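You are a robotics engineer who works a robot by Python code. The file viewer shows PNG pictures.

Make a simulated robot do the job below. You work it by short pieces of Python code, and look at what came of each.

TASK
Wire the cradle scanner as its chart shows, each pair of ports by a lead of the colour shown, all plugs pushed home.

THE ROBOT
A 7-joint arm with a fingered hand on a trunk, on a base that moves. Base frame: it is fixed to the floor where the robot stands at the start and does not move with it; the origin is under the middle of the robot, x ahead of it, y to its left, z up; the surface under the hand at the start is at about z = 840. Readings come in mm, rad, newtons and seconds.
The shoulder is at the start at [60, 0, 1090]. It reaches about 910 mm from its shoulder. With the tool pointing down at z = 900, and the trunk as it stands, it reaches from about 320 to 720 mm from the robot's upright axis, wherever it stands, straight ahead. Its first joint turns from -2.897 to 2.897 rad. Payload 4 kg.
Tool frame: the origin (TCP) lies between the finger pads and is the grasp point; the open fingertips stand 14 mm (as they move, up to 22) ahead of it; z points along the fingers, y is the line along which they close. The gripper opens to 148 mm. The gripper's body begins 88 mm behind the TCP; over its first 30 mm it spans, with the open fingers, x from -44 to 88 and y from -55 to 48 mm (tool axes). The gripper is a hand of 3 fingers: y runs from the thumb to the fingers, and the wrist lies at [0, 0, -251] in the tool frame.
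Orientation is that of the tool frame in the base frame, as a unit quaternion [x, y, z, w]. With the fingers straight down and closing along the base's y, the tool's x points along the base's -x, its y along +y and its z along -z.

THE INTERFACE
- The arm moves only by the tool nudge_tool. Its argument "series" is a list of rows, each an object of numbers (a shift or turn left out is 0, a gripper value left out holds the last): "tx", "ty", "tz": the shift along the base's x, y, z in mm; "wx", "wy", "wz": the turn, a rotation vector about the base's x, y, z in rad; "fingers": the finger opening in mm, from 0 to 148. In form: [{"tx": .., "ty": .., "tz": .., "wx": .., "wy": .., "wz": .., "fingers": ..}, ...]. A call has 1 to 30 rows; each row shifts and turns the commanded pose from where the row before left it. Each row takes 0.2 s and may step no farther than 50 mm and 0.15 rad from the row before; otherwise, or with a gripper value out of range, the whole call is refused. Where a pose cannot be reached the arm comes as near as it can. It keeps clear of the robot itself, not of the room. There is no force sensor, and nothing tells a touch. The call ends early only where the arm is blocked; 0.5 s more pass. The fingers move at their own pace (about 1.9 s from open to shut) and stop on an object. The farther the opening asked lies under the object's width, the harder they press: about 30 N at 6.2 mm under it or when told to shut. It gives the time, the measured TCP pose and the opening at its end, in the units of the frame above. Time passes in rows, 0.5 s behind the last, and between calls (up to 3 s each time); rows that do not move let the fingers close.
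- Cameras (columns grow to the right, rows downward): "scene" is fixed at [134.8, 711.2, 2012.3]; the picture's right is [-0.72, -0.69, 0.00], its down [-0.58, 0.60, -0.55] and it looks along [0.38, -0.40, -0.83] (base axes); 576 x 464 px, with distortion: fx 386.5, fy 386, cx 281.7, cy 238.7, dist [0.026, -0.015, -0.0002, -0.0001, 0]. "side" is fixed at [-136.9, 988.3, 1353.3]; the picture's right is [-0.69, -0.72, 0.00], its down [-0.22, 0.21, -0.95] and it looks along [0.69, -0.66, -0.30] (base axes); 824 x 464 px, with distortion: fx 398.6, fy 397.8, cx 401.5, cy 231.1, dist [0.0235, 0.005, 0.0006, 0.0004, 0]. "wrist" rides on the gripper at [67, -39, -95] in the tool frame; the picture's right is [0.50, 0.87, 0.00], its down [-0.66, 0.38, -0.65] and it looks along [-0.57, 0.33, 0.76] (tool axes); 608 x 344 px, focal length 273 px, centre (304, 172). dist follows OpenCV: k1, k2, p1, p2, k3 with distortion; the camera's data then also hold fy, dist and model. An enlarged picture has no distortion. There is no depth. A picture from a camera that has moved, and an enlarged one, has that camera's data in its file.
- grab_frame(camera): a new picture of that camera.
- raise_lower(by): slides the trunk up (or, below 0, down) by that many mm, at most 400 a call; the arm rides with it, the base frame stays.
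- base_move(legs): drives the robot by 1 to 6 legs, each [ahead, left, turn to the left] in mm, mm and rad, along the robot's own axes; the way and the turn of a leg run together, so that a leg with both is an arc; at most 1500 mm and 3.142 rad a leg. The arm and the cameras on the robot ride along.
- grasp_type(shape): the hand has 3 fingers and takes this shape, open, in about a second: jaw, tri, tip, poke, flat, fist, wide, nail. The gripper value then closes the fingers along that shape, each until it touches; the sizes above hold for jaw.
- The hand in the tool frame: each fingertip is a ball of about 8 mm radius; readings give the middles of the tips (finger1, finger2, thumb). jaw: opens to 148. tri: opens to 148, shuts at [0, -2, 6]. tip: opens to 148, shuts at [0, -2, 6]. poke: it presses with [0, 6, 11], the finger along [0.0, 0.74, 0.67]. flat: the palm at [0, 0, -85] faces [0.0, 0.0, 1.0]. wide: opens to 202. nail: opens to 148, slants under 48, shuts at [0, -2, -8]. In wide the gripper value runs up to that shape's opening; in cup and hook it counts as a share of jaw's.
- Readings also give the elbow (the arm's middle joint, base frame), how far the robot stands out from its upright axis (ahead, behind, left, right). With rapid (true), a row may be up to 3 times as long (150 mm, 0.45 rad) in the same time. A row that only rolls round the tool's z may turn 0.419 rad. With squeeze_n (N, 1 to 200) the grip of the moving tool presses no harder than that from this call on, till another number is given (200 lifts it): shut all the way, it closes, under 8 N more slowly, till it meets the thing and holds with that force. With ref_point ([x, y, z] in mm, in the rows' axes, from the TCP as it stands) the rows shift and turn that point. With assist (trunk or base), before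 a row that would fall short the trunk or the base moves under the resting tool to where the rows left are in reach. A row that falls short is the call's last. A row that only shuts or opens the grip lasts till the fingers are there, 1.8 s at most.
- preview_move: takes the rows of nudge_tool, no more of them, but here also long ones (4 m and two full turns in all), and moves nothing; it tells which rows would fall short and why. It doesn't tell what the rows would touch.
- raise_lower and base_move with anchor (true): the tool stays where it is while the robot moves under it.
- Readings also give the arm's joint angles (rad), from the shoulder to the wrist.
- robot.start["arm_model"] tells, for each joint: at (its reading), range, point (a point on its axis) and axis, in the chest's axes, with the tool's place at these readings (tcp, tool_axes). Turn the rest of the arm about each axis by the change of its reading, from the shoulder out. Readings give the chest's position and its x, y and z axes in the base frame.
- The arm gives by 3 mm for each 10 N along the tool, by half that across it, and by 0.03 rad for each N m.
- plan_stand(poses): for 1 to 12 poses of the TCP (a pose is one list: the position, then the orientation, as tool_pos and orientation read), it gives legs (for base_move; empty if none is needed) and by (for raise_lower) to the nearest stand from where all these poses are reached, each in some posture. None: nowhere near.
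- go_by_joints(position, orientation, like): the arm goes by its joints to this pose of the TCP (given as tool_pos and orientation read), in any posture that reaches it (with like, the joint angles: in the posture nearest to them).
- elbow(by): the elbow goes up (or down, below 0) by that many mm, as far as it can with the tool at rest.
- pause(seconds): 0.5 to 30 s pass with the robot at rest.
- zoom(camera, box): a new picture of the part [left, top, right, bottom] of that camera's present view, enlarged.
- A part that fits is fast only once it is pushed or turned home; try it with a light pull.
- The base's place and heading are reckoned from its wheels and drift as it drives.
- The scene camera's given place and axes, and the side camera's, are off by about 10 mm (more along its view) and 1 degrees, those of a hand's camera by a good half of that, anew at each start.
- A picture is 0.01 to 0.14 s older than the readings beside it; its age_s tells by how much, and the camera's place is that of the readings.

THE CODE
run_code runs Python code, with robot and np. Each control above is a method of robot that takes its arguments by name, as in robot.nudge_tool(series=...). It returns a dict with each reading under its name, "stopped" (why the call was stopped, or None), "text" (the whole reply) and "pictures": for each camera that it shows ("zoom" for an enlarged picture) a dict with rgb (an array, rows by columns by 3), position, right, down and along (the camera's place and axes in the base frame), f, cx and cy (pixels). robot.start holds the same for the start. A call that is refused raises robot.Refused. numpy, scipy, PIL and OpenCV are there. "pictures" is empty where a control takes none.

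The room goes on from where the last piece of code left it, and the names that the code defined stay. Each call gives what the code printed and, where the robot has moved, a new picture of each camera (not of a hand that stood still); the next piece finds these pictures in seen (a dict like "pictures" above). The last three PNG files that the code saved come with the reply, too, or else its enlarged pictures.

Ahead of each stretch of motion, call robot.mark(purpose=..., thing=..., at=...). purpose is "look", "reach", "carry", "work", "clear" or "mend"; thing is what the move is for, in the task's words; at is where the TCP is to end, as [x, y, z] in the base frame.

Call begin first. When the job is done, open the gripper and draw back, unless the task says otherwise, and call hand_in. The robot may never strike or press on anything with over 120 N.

Request:
begin()

```text
The code runs in /workdir/runs/start0.
clock: 0.0
tool_pos: [377.0, -90.6, 987.2]
orientation: [0.0, 1.0, 0.0, 0.0]
width: 148.0
shape: jaw
fingertips: [[70.7, 41.1, 5.9], [-70.8, 41.0, 6.1], [0.2, -82.4, 6.2]]
joint angles: [0.272, 0.075, -0.009, 2.21, 0.0, 0.857, -1.852]
elbow: [120.7, -17.8, 1420.1]
trunk travel left (down, up): [-525.0, 65.0]
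robot x, y, heading: [1.3, 0.4, -0.002]
stands out: [460.0, 285.0, 332.0, 261.0]
chest position: [-0.1, 0.5, 1089.2]
chest axes: [[1.0, 0.0, 0.0], [0.0, 1.0, 0.0], [0.0, 0.0, 1.0]]
at 0 s; pictures: scene, wrist, side
```

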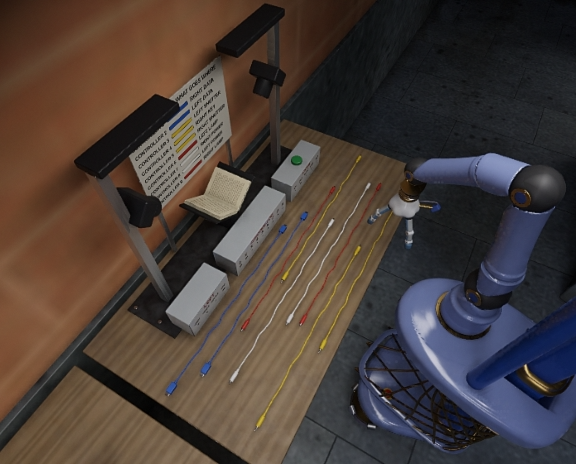

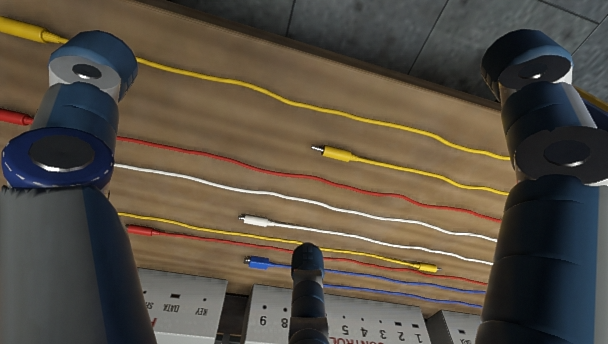

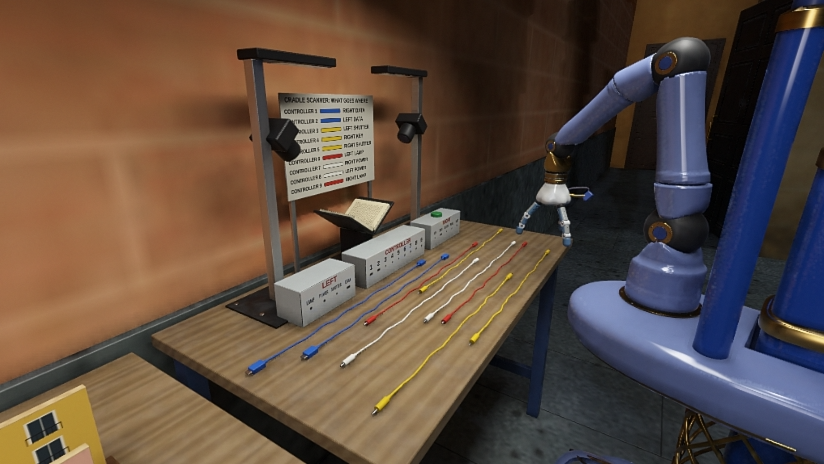

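```python
from PIL import Image
import cv2, json
print(robot.start.keys())
print(robot.start['arm_model'])
for k,v in robot.start['pictures'].items():
    print(k,{a:b for a,b in v.items() if a!='rgb'})
Z={}
def zm(name,cam,box,save=True):
    r=robot.zoom(camera=cam,box=box)
    p=r['pictures']['zoom']; Z[name]=p
    if save: Image.fromarray(p['rgb']).save(name+'.png')
    print(name,p['rgb'].shape,{a:b for a,b in p.items() if a!='rgb'})
    return p
zm('chart','side',[270,85,390,205]);
zm('boxL','side',[270,235,390,335]);
zm('boxC','side',[350,200,470,300]);
```

```text
dict_keys(['stopped', 'text', 'clock', 'tool_pos', 'orientation', 'width', 'shape', 'fingertips', 'joint angles', 'elbow', 'trunk travel left (down, up)', 'robot x, y, heading', 'stands out', 'chest position', 'chest axes', 'pictures', 'arm_model'])
{'at': [0.27175, 0.07522, -0.0082, 2.20994, 0.00052, 0.85643, -1.85127], 'range': [[-2.86234, 2.86234], [-1.46608, 2.05949], [-2.56563, 2.56563], [0.03491, 2.56563], [-2.86234, 2.86234], [-2.00713, 2.00713], [-3.00197, 3.00197]], 'point': [[60.0, 0.0, -161.7], [60.0, -0.1, 0.2], [67.3, -2.1, 100.9], [119.3, -16.9, 333.1], [217.4, -45.1, 292.9], [377.1, -91.1, 148.8], [377.1, -91.1, 78.8]], 'axis': [[0.0, 0.0, -1.0], [0.2684, 0.9633, 0.0], [0.0723, -0.0202, 0.9972], [0.2763, 0.9611, -0.0006], [0.726, -0.2091, -0.6551], [0.2767, 0.961, -0.0001], [0.0, -0.0001, -1.0]], 'slides': [False, False, False, False, False, False, False], 'tcp': [377.1, -91.2, -101.9], 'tool_axes': [[-1.0, -0.0001, 0.0], [-0.0001, 1.0, -0.0001], [0.0, -0.0001, -1.0]]}
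scene {'position': array([ 134.8,  711.2, 2012.3]), 'right': array([-0.7215, -0.6925,  0.    ]), 'down': array([-0.5777,  0.6019, -0.5514]), 'along': array([ 0.3818, -0.3978, -0.8342]), 'f': 386.5, 'cx': 281.7, 'cy': 238.7, 'fy': 386.0, 'dist': array([ 0.026 , -0.015 , -0.0002, -0.0001,  0.    ]), 'model': 'radial', 'age_s': 0.108}
wrist {'position': array([ 308.4, -129.3, 1083.6]), 'right': array([-4.974e-01,  8.676e-01,  2.000e-04]), 'down': array([0.6558, 0.3757, 0.6548]), 'along': array([ 0.568 ,  0.3259, -0.7557]), 'f': 273.3, 'cx': 304.0, 'cy': 172.0, 'age_s': 0.027}
side {'position': array([-136.9,  988.3, 1353.3]), 'right': array([-0.6908, -0.7231,  0.    ]), 'down': array([-0.2201,  0.2103, -0.9525]), 'along': array([ 0.6887, -0.658 , -0.3044]), 'f': 398.6, 'cx': 401.5, 'cy': 231.1, 'fy': 397.8, 'dist': array([0.0235, 0.005 , 0.0006, 0.0004, 0.    ]), 'model': 'radial', 'age_s': 0.069}
chart (460, 824, 3) {'position': array([-136.9,  988.3, 1353.3]), 'right': array([-0.6908, -0.7231,  0.    ]), 'down': array([-0.2201,  0.2103, -0.9525]), 'along': array([ 0.6887, -0.658 , -0.3044]), 'f': 1528.6, 'cx': 685.4, 'cy': 559.9, 'age_s': 0.069}
boxL (460, 824, 3) {'position': array([-136.9,  988.3, 1353.3]), 'right': array([-0.6908, -0.7231,  0.    ]), 'down': array([-0.2201,  0.2103, -0.9525]), 'along': array([ 0.6887, -0.658 , -0.3044]), 'f': 1833.5, 'cx': 739.9, 'cy': -17.9, 'age_s': 0.069}
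boxC (460, 824, 3) {'position': array([-136.9,  988.3, 1353.3]), 'right': array([-0.6908, -0.7231,  0.    ]), 'down': array([-0.2201,  0.2103, -0.9525]), 'along': array([ 0.6887, -0.658 , -0.3044]), 'f': 1830.5, 'cx': 372.9, 'cy': 143.1, 'age_s': 0.069}
at 0 s; pictures: chart.png, boxL.png, boxC.png
```

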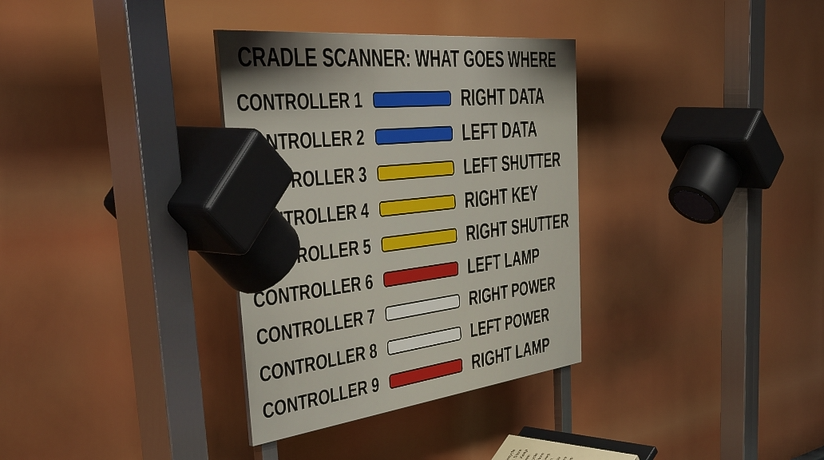

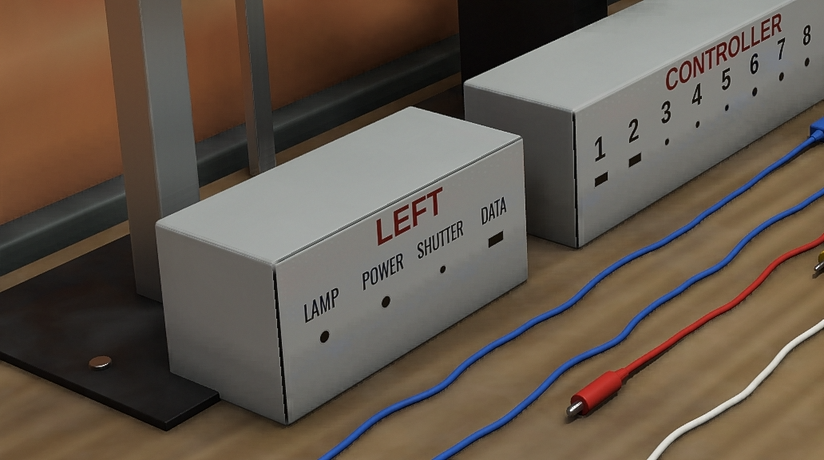

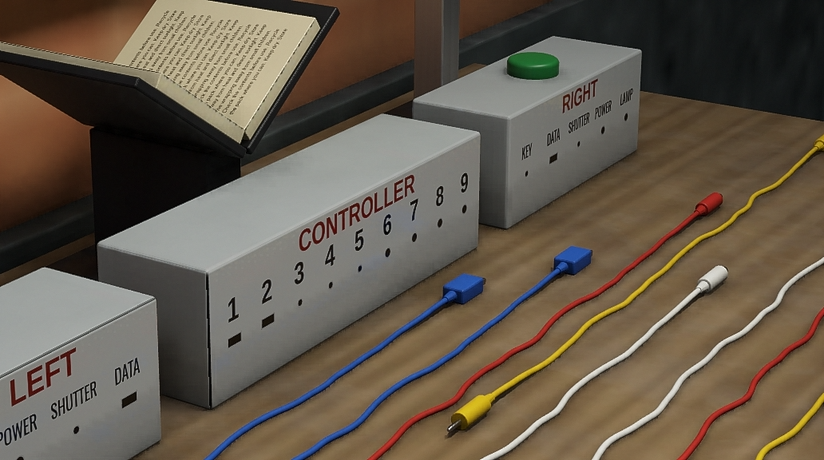

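```python
zm('s1','scene',[150,330,330,440]);
zm('s2','scene',[200,200,380,340]);
zm('s3','scene',[260,135,420,260]);
```

```text
s1 (461, 576, 3) {'position': array([ 134.8,  711.2, 2012.3]), 'right': array([-0.7215, -0.6925,  0.    ]), 'down': array([-0.5777,  0.6019, -0.5514]), 'along': array([ 0.3818, -0.3978, -0.8342]), 'f': 1241.0, 'cx': 421.1, 'cy': -237.7, 'age_s': 0.108}
s2 (461, 576, 3) {'position': array([ 134.8,  711.2, 2012.3]), 'right': array([-0.7215, -0.6925,  0.    ]), 'down': array([-0.5777,  0.6019, -0.5514]), 'along': array([ 0.3818, -0.3978, -0.8342]), 'f': 1238.7, 'cx': 261.3, 'cy': 130.1, 'age_s': 0.108}
s3 (461, 576, 3) {'position': array([ 134.8,  711.2, 2012.3]), 'right': array([-0.7215, -0.6925,  0.    ]), 'down': array([-0.5777,  0.6019, -0.5514]), 'along': array([ 0.3818, -0.3978, -0.8342]), 'f': 1395.1, 'cx': 78.3, 'cy': 378.9, 'age_s': 0.108}
at 0 s; pictures: s1.png, s2.png, s3.png
```

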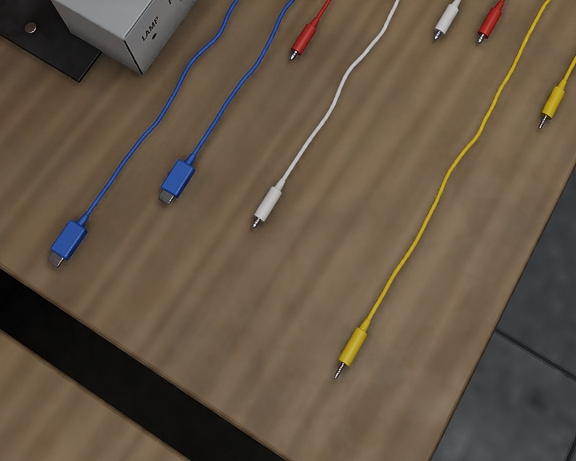

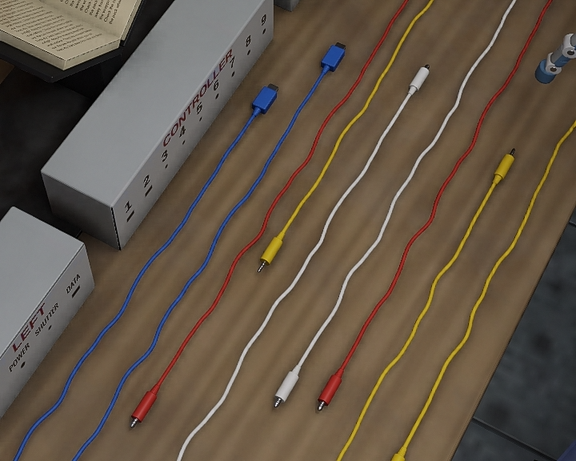

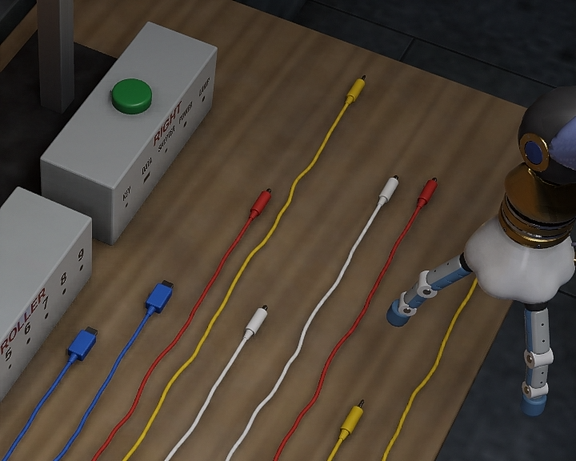

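```python
zm('w1','wrist',[290,120,400,185]);
zm('w2','wrist',[215,200,325,280]);
zm('w3','wrist',[110,240,480,344]);
```

```text
w1 (344, 608, 3) {'position': array([ 308.4, -129.3, 1083.6]), 'right': array([-4.974e-01,  8.676e-01,  2.000e-04]), 'down': array([0.6558, 0.3757, 0.6548]), 'along': array([ 0.568 ,  0.3259, -0.7557]), 'f': 1446.6, 'cx': 87.0, 'cy': 275.2, 'age_s': 0.027}
w2 (344, 608, 3) {'position': array([ 308.4, -129.3, 1083.6]), 'right': array([-4.974e-01,  8.676e-01,  2.000e-04]), 'down': array([0.6558, 0.3757, 0.6548]), 'along': array([ 0.568 ,  0.3259, -0.7557]), 'f': 1175.4, 'cx': 450.2, 'cy': -120.4, 'age_s': 0.027}
w3 (344, 608, 3) {'position': array([ 308.4, -129.3, 1083.6]), 'right': array([-4.974e-01,  8.676e-01,  2.000e-04]), 'down': array([0.6558, 0.3757, 0.6548]), 'along': array([ 0.568 ,  0.3259, -0.7557]), 'f': 449.2, 'cx': 318.8, 'cy': 61.4, 'age_s': 0.027}
at 0 s; pictures: w1.png, w2.png, w3.png
```

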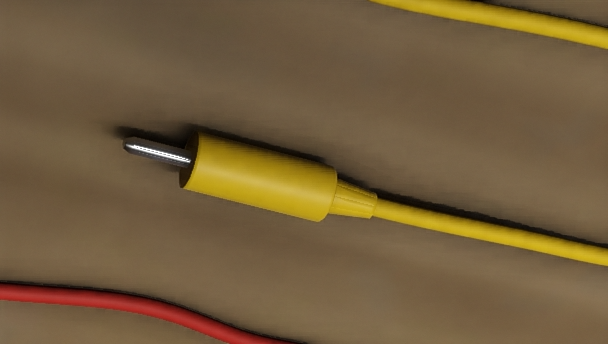

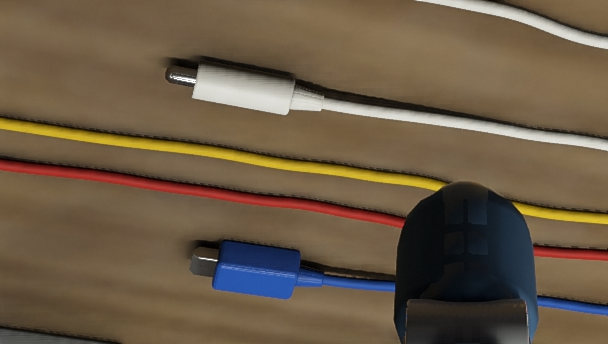

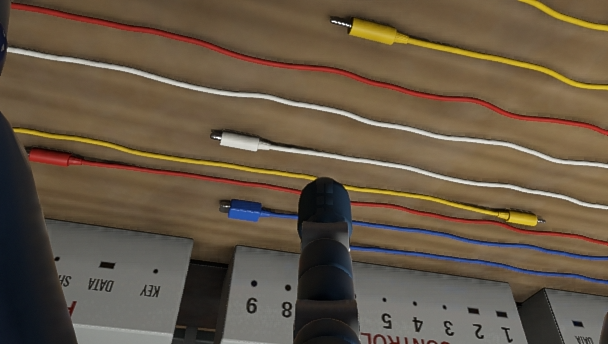

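```python
def ray(p,u,v):
    x=(u-p['cx'])/p['f']; y=(v-p['cy'])/p.get('fy',p['f'])
    if 'dist' in p and p['dist'] is not None:
        q=cv2.undistortPoints(np.array([[[x,y]]],float),np.eye(3),np.array(p['dist'],float))[0,0]; x,y=q
    d=p['right']*x+p['down']*y+p['along']
    return np.array(p['position'],float),d/np.linalg.norm(d)
def onz(p,u,v,z):
    o,d=ray(p,u,v); return o+d*(z-o[2])/d[2]
def tri(rs):
    A=np.zeros((3,3));b=np.zeros(3)
    for o,d in rs:
        M=np.eye(3)-np.outer(d,d);A+=M;b+=M@o
    x=np.linalg.solve(A,b)
    return x,[np.linalg.norm(np.cross(x-o,d)) for o,d in rs]
np.set_printoptions(precision=2,suppress=True,linewidth=160)
print('C1',tri([ray(Z['boxC'],234,341),ray(Z['s2'],131,218)]),tri([ray(Z['boxC'],234,341),ray(Z['w3'],502,314)]))
print('C9',tri([ray(Z['boxC'],464,209),ray(Z['s2'],265,31)]),tri([ray(Z['boxC'],464,209),ray(Z['w3'],254,283)]))
print('KEY',tri([ray(Z['boxC'],526,173),ray(Z['s3'],128,204)]),tri([ray(Z['boxC'],526,173),ray(Z['w3'],156,271)]))
print('RLAMP',tri([ray(Z['boxC'],626,117),ray(Z['s3'],204,99)]))
print('LLAMP',tri([ray(Z['boxL'],324,336),ray(Z['s1'],154,36)]))
print('LDATA',tri([ray(Z['boxL'],496,239),ray(Z['s2'],77,292)]))
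print('corner',tri([ray(Z['boxC'],211,408),ray(Z['s2'],120,250)]),tri([ray(Z['boxC'],207,272),ray(Z['s2'],112,208)]))
for n,u,v in [('tip',125,144),('front',192,158),('back',332,193),('relief',377,207)]: print(n,onz(Z['w1'],u,v,845))
zm('h1','side',[500,130,620,255]);
zm('h2','scene',[355,160,455,260]);
```

```text
C1 (array([661.16, 348.84, 902.19]), [np.float64(4.878221780307894), np.float64(4.87822178030804)]) (array([682.81, 324.77, 886.86]), [np.float64(0.7936800769459058), np.float64(0.7936800769457183)])
C9 (array([728.95,  77.51, 901.92]), [np.float64(5.941412717938255), np.float64(5.941412717938475)]) (array([748.98,  46.95, 887.39]), [np.float64(1.5465591702638697), np.float64(1.5465591702637864)])
KEY (array([751.93, -15.39, 902.27]), [np.float64(6.207054269503258), np.float64(6.207054269503426)]) (array([771.22, -47.55, 888.01]), [np.float64(1.8964891738201473), np.float64(1.8964891738200096)])
RLAMP (array([ 792.27, -184.69,  902.87]), [np.float64(7.864020089287569), np.float64(7.8640200892877905)])
LLAMP (array([607.74, 572.9 , 902.58]), [np.float64(4.47097267554183), np.float64(4.470972675542038)])
LDATA (array([638.45, 443.18, 902.48]), [np.float64(4.428921600575229), np.float64(4.428921600575274)])
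corner (array([658.41, 370.72, 865.9 ]), [np.float64(5.336445439778297), np.float64(5.336445439778429)]) (array([658.07, 370.65, 953.98]), [np.float64(5.095968788478748), np.float64(5.0959687884787925)])
tip [453.44 -37.2  845.  ]
front [449.65 -23.55 845.  ]
back [442.76   6.57 845.  ]
relief [441.08  16.95 845.  ]
h1 (460, 824, 3) {'position': array([-136.9,  988.3, 1353.3]), 'right': array([-0.69, -0.72,  0.  ]), 'down': array([-0.22,  0.21, -0.95]), 'along': array([ 0.69, -0.66, -0.3 ]), 'f': 1467.2, 'cx': -167.7, 'cy': 371.8, 'age_s': 0.069}
h2 (461, 576, 3) {'position': array([ 134.8,  711.2, 2012.3]), 'right': array([-0.72, -0.69,  0.  ]), 'down': array([-0.58,  0.6 , -0.55]), 'along': array([ 0.38, -0.4 , -0.83]), 'f': 1781.4, 'cx': -278.3, 'cy': 362.5, 'age_s': 0.108}
at 0 s; pictures: h1.png, h2.png
```

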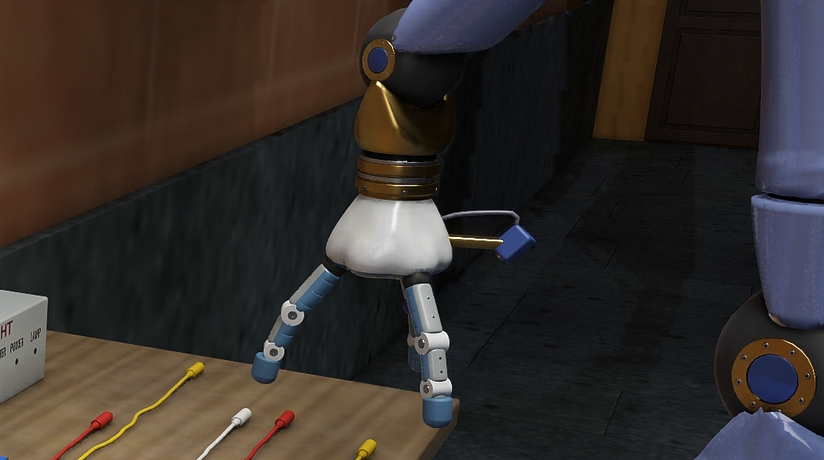

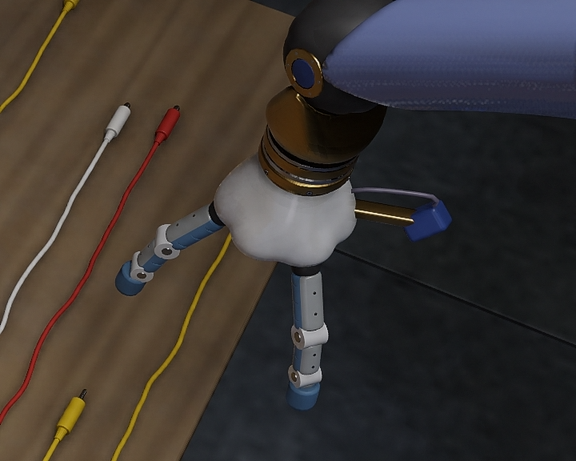

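```python
import time
t=time.time()
zm('a1','side',[545,215,590,255]);
zm('a2','wrist',[150,280,300,344]);
zm('a3','side',[225,340,365,418]);
print(time.time()-t)
```

```text
a1 (460, 824, 3) {'position': array([-136.9,  988.3, 1353.3]), 'right': array([-0.69, -0.72,  0.  ]), 'down': array([-0.22,  0.21, -0.95]), 'along': array([ 0.69, -0.66, -0.3 ]), 'f': 4594.8, 'cx': -1492.0, 'cy': 185.1, 'age_s': 0.069}
a2 (344, 608, 3) {'position': array([ 308.4, -129.3, 1083.6]), 'right': array([-0.5 ,  0.87,  0.  ]), 'down': array([0.66, 0.38, 0.65]), 'along': array([ 0.57,  0.33, -0.76]), 'f': 1107.9, 'cx': 624.2, 'cy': -353.2, 'age_s': 0.027}
a3 (460, 824, 3) {'position': array([-136.9,  988.3, 1353.3]), 'right': array([-0.69, -0.72,  0.  ]), 'down': array([-0.22,  0.21, -0.95]), 'along': array([ 0.69, -0.66, -0.3 ]), 'f': 2357.1, 'cx': 1037.8, 'cy': -640.5, 'age_s': 0.069}
5.5489726066589355
at 0 s; pictures: a1.png, a2.png, a3.png
```

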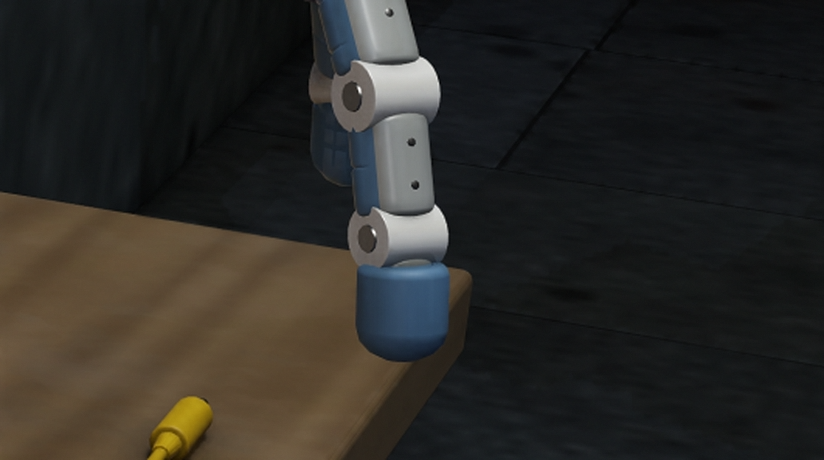

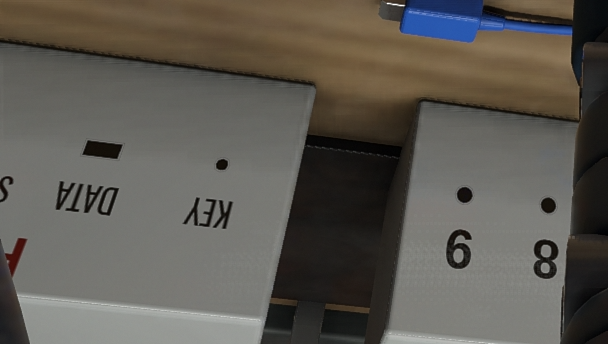

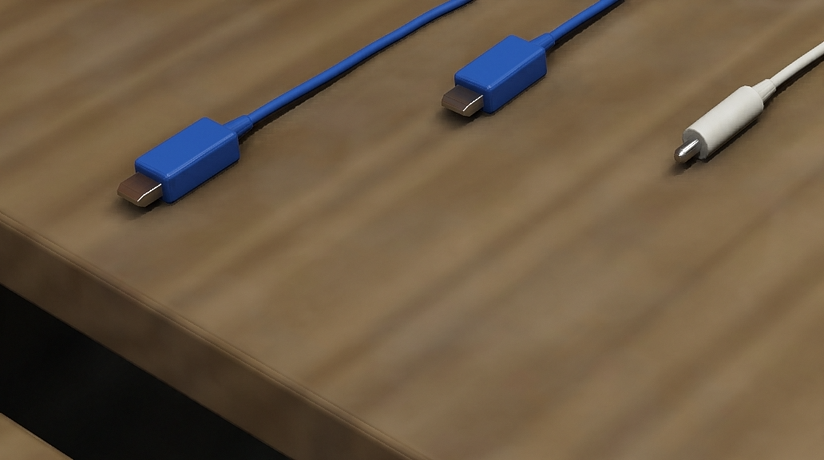

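```python
lib = r'''
import numpy as np, cv2, pickle
from PIL import Image
from scipy.spatial.transform import Rotation as Rot
SIZE={'scene':(576,464),'side':(824,464),'wrist':(608,344)}
def mosaic(robot,cam,box,k=6):
    W,H=SIZE[cam]; tw,th=W/k,H/k
    l,t,r,b=box
    nx=int(np.ceil((r-l)/(tw*0.9))); ny=int(np.ceil((b-t)/(th*0.9)))
    xs=np.linspace(l,r-tw,nx) if nx>1 else [(l+r-tw)/2]; ys=np.linspace(t,b-th,ny) if ny>1 else [(t+b-th)/2]
    tiles=[]
    for y in ys:
        for x in xs:
            x=float(np.clip(x,0,W-tw)); y=float(np.clip(y,0,H-th))
            tiles.append(robot.zoom(camera=cam,box=[x,y,x+tw,y+th])['pictures']['zoom'])
    f=float(np.mean([p['f'] for p in tiles]))
    x0=min((0-p['cx'])/p['f'] for p in tiles); x1=max((p['rgb'].shape[1]-p['cx'])/p['f'] for p in tiles)
    y0=min((0-p['cy'])/p['f'] for p in tiles); y1=max((p['rgb'].shape[0]-p['cy'])/p['f'] for p in tiles)
    w,h=int((x1-x0)*f),int((y1-y0)*f); cx,cy=-x0*f,-y0*f
    acc=np.zeros((h,w,3),np.float32); ws=np.zeros((h,w),np.float32)
    for p in tiles:
        s=f/p['f']   # pixel i has its centre at i+0.5
        M=np.array([[s,0,cx-s*p['cx']+0.5*s-0.5],[0,s,cy-s*p['cy']+0.5*s-0.5]])
        hh,ww=p['rgb'].shape[:2]
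        m=np.minimum.outer(np.minimum(np.arange(hh),np.arange(hh)[::-1]),np.minimum(np.arange(ww),np.arange(ww)[::-1])).astype(np.float32)
        m=np.clip(m-1,0,30)**2
        mm=cv2.warpAffine(m,M,(w,h)); im=cv2.warpAffine(p['rgb'].astype(np.float32),M,(w,h),flags=cv2.INTER_CUBIC)
        acc+=im*mm[...,None]; ws+=mm
    out={a:tiles[0][a] for a in ('position','right','down','along')}
    out.update(f=f,cx=cx,cy=cy,rgb=np.clip(acc/np.maximum(ws,1e-6)[...,None],0,255).astype(np.uint8),cam=cam)
    return out
'''
open('lib1.py','w').write(lib); exec(lib)
t=time.time()
M0={}
M0['scene']=mosaic(robot,'scene',[150,135,450,440])
M0['side']=mosaic(robot,'side',[235,195,585,425])
M0['wrist']=mosaic(robot,'wrist',[0,0,608,344],k=4)
for k,v in M0.items():
    print(k,v['rgb'].shape,v['f'],v['cx'],v['cy']); Image.fromarray(v['rgb']).save('m0_'+k+'.png')
pickle.dump(M0,open('M0.pkl','wb'))
print(time.time()-t)
```

```text
scene (1815, 1792, 3) 2307.7349999999997 787.4735545023694 618.4897824391088
side (1364, 2087, 3) 2373.741666666667 993.8645450448547 215.42089230639235
wrist (1376, 2432, 3) 1093.4 1216.0 688.0
76.37048506736755
at 0 s; pictures: m0_scene.png
```

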